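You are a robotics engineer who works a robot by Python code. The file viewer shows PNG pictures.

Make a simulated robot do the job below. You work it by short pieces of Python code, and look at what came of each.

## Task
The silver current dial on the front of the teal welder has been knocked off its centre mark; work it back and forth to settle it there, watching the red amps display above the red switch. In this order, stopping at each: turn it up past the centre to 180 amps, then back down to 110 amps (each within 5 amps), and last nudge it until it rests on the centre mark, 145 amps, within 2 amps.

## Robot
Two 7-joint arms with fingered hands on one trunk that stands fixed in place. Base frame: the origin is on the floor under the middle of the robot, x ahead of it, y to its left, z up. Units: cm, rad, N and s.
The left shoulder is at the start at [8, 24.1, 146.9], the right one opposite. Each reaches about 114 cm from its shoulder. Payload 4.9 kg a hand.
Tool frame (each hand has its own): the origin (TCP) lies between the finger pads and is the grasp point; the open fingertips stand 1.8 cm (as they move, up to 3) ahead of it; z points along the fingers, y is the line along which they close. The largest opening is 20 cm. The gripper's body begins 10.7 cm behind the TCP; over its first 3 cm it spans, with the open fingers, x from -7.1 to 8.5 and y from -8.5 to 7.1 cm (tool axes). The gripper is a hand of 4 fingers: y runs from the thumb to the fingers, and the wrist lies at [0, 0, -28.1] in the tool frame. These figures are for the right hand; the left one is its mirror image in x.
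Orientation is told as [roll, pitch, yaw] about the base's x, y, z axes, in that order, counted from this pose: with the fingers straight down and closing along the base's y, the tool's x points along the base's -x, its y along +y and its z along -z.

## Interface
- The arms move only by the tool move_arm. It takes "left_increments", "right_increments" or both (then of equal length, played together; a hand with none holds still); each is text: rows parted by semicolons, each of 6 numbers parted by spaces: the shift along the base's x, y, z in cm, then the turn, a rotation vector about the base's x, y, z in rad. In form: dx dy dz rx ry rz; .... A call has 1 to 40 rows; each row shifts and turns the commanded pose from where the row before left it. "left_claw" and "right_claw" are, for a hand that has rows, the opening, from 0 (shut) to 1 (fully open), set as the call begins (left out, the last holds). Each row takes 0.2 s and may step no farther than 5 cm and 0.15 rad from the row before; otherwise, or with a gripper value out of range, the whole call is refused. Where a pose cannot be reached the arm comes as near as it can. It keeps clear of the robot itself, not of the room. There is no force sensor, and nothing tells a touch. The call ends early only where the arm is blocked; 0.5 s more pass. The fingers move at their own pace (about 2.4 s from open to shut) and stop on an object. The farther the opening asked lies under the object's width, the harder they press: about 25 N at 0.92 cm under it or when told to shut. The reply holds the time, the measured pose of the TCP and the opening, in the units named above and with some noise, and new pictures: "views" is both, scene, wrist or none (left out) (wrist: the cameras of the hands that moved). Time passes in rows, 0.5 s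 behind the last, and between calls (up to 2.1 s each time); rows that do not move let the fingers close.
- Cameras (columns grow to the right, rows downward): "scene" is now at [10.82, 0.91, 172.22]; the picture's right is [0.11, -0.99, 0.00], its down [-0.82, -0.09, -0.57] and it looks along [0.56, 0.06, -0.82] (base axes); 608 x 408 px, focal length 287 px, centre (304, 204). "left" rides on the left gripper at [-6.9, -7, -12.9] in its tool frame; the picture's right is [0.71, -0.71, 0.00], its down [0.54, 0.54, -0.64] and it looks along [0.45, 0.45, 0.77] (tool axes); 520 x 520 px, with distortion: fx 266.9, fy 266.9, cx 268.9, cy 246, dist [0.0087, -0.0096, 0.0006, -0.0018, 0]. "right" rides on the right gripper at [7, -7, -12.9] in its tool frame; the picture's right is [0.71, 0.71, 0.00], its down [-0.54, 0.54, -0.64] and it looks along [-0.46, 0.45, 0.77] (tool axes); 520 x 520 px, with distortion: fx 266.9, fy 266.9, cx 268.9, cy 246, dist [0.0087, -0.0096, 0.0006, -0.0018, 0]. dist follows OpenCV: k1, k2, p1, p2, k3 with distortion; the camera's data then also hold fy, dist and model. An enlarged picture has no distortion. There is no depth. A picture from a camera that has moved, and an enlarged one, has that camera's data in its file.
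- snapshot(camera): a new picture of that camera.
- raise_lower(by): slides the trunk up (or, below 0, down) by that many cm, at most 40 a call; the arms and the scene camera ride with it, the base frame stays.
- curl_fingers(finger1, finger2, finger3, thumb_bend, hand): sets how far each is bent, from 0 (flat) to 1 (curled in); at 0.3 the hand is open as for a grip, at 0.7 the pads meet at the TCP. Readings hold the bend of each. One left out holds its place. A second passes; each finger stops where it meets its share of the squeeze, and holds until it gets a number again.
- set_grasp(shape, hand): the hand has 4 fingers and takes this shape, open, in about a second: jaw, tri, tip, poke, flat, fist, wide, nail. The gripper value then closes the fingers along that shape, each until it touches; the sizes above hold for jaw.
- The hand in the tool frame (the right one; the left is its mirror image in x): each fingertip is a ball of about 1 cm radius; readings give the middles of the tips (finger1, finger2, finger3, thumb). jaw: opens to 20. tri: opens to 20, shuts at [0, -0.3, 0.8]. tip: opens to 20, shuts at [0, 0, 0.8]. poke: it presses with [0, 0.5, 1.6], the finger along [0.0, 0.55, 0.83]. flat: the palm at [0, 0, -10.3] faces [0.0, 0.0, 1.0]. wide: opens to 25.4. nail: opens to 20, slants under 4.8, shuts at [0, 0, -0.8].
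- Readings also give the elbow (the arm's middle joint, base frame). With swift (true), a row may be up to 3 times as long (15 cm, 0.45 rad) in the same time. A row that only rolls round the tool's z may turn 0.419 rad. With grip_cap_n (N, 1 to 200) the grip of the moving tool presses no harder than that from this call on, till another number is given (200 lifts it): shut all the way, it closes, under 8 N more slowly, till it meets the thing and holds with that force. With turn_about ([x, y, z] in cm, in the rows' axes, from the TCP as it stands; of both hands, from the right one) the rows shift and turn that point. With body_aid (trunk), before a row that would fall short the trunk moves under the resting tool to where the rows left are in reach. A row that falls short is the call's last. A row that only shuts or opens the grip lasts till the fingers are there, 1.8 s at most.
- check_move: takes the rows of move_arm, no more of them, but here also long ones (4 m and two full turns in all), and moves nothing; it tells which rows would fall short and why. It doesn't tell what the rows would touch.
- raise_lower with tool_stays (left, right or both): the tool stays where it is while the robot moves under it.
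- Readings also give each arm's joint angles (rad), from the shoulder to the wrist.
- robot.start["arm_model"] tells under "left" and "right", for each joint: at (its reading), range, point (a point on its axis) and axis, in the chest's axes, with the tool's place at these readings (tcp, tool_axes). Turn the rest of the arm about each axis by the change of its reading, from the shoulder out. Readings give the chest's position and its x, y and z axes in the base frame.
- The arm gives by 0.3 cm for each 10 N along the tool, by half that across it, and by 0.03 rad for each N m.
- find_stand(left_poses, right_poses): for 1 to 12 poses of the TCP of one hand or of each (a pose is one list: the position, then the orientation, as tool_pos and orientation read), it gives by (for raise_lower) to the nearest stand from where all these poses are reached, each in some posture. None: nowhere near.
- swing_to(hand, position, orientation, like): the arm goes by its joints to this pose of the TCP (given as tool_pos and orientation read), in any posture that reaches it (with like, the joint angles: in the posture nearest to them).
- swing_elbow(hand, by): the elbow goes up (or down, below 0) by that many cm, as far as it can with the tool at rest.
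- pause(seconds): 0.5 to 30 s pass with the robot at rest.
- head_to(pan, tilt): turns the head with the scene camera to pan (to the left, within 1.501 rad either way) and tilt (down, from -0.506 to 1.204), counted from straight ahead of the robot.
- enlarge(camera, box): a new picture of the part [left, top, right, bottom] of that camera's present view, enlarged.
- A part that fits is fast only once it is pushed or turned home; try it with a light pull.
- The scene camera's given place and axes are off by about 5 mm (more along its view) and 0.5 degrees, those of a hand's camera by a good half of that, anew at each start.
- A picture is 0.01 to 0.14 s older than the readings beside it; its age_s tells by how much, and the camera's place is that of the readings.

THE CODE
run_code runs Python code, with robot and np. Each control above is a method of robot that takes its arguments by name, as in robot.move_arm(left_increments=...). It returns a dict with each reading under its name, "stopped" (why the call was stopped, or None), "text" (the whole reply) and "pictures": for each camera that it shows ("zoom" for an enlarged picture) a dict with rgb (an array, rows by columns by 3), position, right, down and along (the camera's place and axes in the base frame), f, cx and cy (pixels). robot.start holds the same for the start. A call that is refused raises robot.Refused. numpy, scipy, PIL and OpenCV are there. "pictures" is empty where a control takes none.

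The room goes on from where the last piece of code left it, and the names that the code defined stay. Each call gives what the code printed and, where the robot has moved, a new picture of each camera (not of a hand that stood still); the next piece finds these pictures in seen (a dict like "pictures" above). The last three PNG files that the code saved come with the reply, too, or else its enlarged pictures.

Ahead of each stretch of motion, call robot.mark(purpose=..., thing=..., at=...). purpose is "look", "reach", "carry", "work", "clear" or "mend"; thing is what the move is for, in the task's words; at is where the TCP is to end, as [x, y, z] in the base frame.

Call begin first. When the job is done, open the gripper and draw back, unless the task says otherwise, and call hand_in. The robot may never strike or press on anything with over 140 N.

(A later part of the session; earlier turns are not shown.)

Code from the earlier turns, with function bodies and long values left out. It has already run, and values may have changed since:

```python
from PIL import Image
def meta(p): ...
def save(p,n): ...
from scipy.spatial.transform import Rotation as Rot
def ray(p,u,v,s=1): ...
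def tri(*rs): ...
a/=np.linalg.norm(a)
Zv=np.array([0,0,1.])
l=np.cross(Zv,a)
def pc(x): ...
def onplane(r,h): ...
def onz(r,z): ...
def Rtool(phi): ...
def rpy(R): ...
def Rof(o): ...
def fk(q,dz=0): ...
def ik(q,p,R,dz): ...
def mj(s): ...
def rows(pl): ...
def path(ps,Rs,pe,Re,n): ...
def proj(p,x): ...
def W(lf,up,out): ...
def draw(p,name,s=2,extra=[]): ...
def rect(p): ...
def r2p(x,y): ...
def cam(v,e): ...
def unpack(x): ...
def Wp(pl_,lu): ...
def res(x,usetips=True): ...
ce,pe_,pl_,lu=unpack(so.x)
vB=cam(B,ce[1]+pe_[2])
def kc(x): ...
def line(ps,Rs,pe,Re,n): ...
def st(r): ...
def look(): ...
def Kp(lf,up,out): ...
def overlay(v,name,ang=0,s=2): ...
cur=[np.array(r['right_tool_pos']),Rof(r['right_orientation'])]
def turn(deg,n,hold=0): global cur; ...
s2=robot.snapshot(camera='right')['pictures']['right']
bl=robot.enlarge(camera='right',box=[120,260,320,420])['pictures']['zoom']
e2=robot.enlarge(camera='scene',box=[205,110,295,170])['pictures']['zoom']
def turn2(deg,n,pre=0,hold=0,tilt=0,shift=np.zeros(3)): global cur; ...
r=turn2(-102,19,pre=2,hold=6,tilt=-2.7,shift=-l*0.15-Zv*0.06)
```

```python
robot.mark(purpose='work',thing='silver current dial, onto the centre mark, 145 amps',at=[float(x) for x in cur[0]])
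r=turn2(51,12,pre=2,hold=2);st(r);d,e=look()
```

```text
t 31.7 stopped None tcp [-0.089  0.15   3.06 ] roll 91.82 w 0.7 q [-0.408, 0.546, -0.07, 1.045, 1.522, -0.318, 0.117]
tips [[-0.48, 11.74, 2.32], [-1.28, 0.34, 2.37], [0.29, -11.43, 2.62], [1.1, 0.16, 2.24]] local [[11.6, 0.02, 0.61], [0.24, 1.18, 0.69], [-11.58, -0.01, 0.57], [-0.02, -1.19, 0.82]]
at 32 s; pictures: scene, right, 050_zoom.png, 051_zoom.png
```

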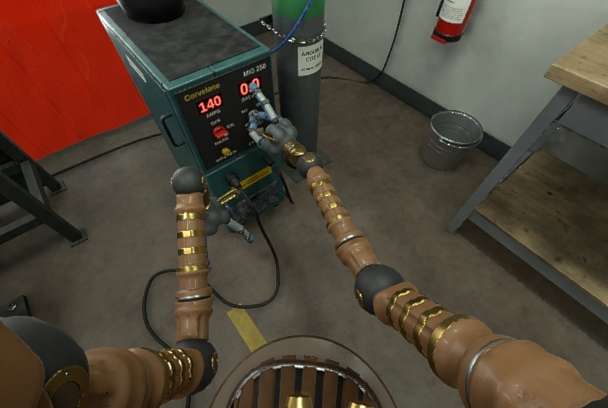

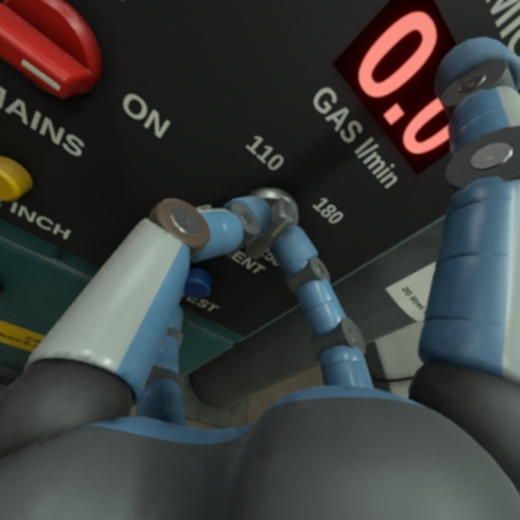

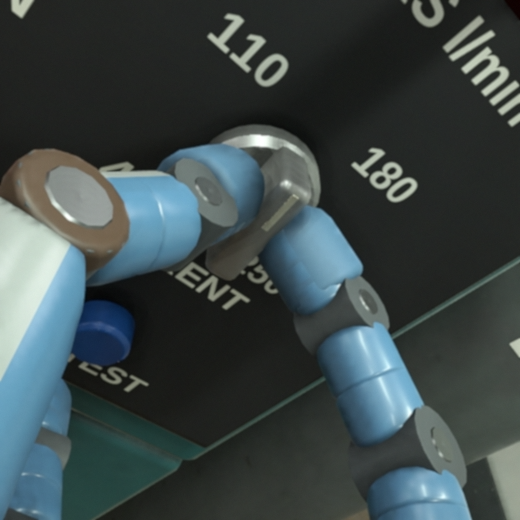

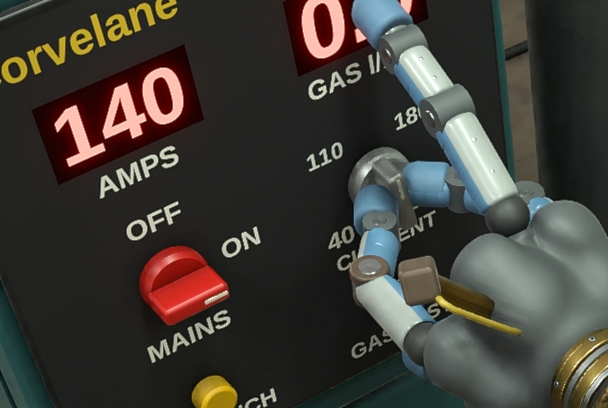

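```python
r=turn2(4,3,hold=3);st(r);d,e=look()
```

```text
t 33.6 stopped None tcp [-0.103  0.2    3.075] roll 95.75 w 0.7 q [-0.41, 0.545, -0.068, 1.049, 1.522, -0.311, 0.187]
tips [[-1.29, 11.73, 2.37], [-1.29, 0.18, 2.27], [1.06, -11.33, 2.6], [1.08, 0.29, 2.25]] local [[11.6, 0.02, 0.61], [0.11, 1.18, 0.81], [-11.58, -0.01, 0.57], [-0.02, -1.19, 0.82]]
at 34 s; pictures: scene, right, 055_zoom.png, 056_zoom.png
```

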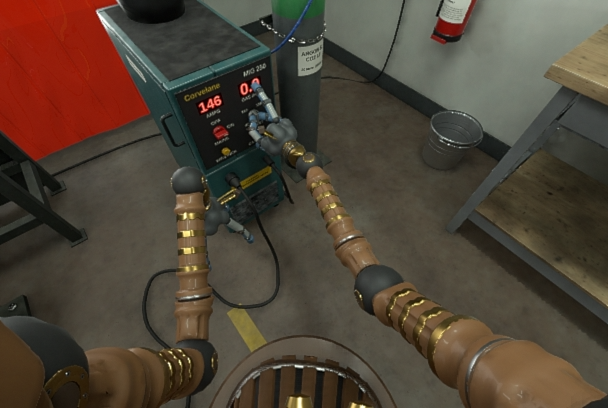

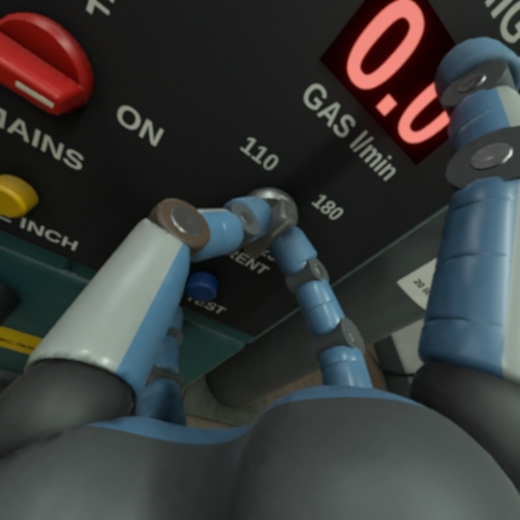

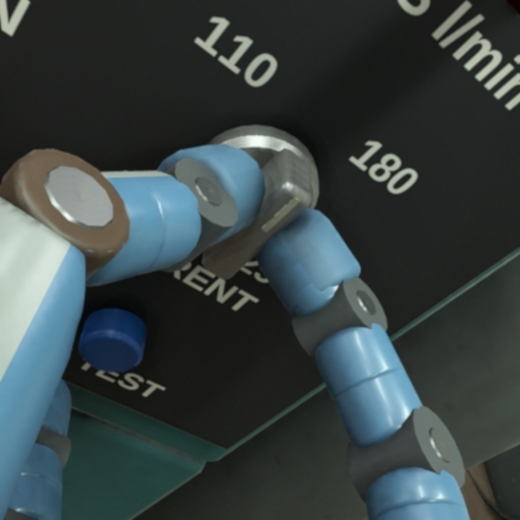

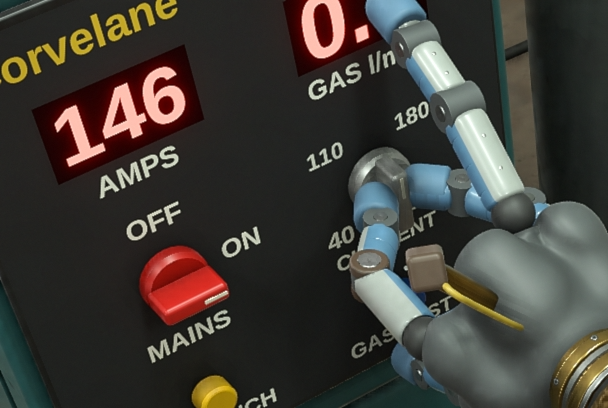

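```python
robot.mark(purpose='clear',thing='silver current dial',at=[float(x) for x in cur[0]-a*15])
r=robot.move_arm(right_increments='0 0 0 0 0 0; 0 0 0 0 0 0',right_claw=0.2);st(r);d,e=look()
```

```text
t 35.3 stopped None tcp [-0.118  0.09   3.159] roll 95.74 w 3.86 q [-0.41, 0.543, -0.07, 1.051, 1.517, -0.309, 0.192]
tips [[-1.57, 14.51, 4.29], [-2.93, -0.19, 2.32], [1.37, -14.37, 4.52], [2.73, 0.38, 2.32]] local [[14.48, 0.01, -1.27], [0.01, 2.82, 0.87], [-14.55, -0.02, -1.22], [0.01, -2.87, 0.81]]
at 35 s; pictures: scene, right, 059_zoom.png, 060_zoom.png
```

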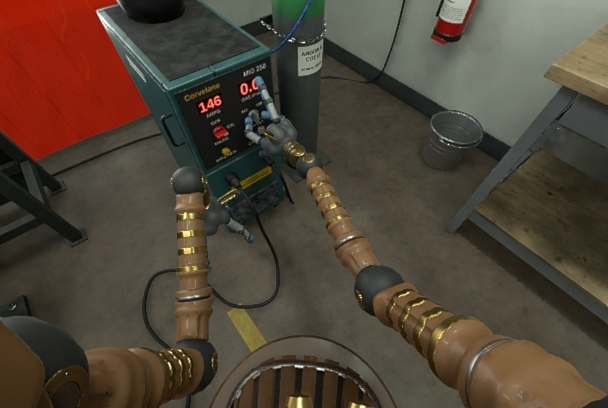

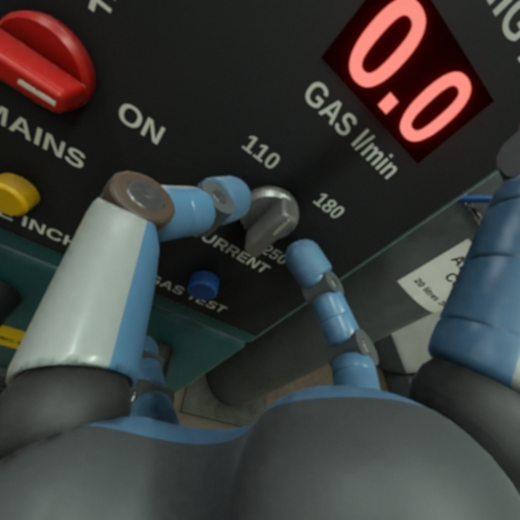

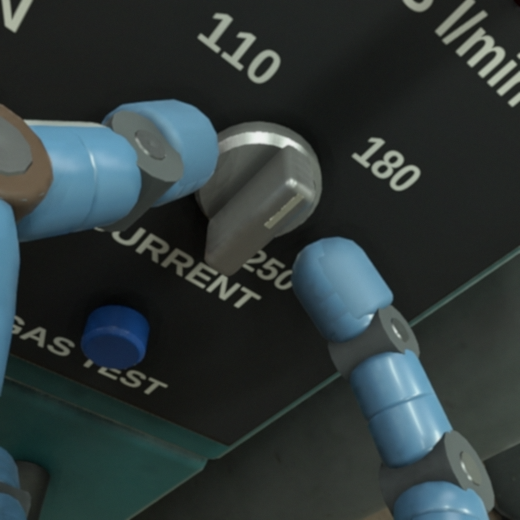

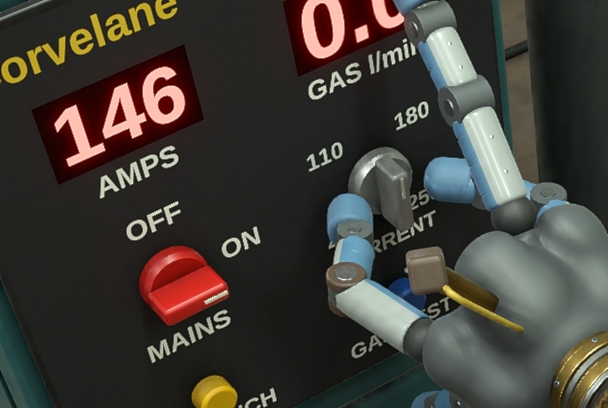

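```python
pe=cur[0]-a*17
robot.mark(purpose='clear',thing='silver current dial',at=[float(x) for x in pe])
rw=rows(line(cur[0],cur[1],pe,cur[1],9));print(robot.check_move(right_increments=rw)['text'])
r=robot.move_arm(right_increments=rw,right_claw=1.0);st(r)
e=robot.enlarge(camera='scene',box=[175,60,310,175])
```

```text
every row is in reach
right fingertips at the last pose, as now bent (base frame): [[77.7, 11.3, 81.3], [80.1, 11.7, 66.5], [75.4, 13.2, 52.4], [76.0, 15.8, 67.1]]
t 37.6 stopped None tcp [-0.072  0.    20.123] roll 95.74 w 19.77 q [-0.291, 0.155, -0.054, 1.609, 1.164, -0.475, 0.555]
tips [[-1.53, 14.57, 21.3], [-10.93, -1.18, 19.44], [1.35, -14.51, 21.61], [10.94, 1.1, 19.29]] local [[14.63, 0.0, -1.33], [-0.08, 10.92, 0.77], [-14.59, 0.05, -1.33], [0.0, -11.07, 0.75]]
at 38 s; pictures: scene, right, 064_zoom.png
```

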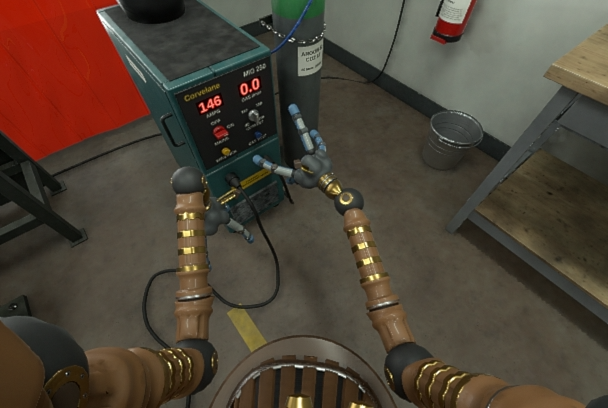

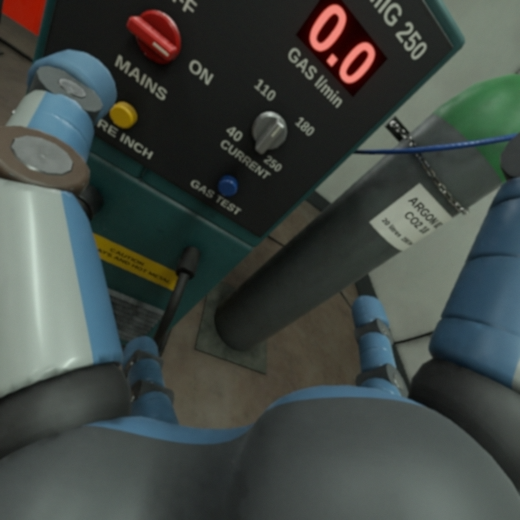

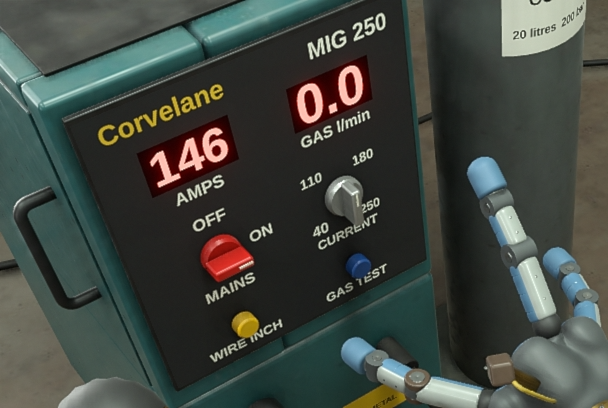

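Request:
hand_in()

```text
Handed in.
```

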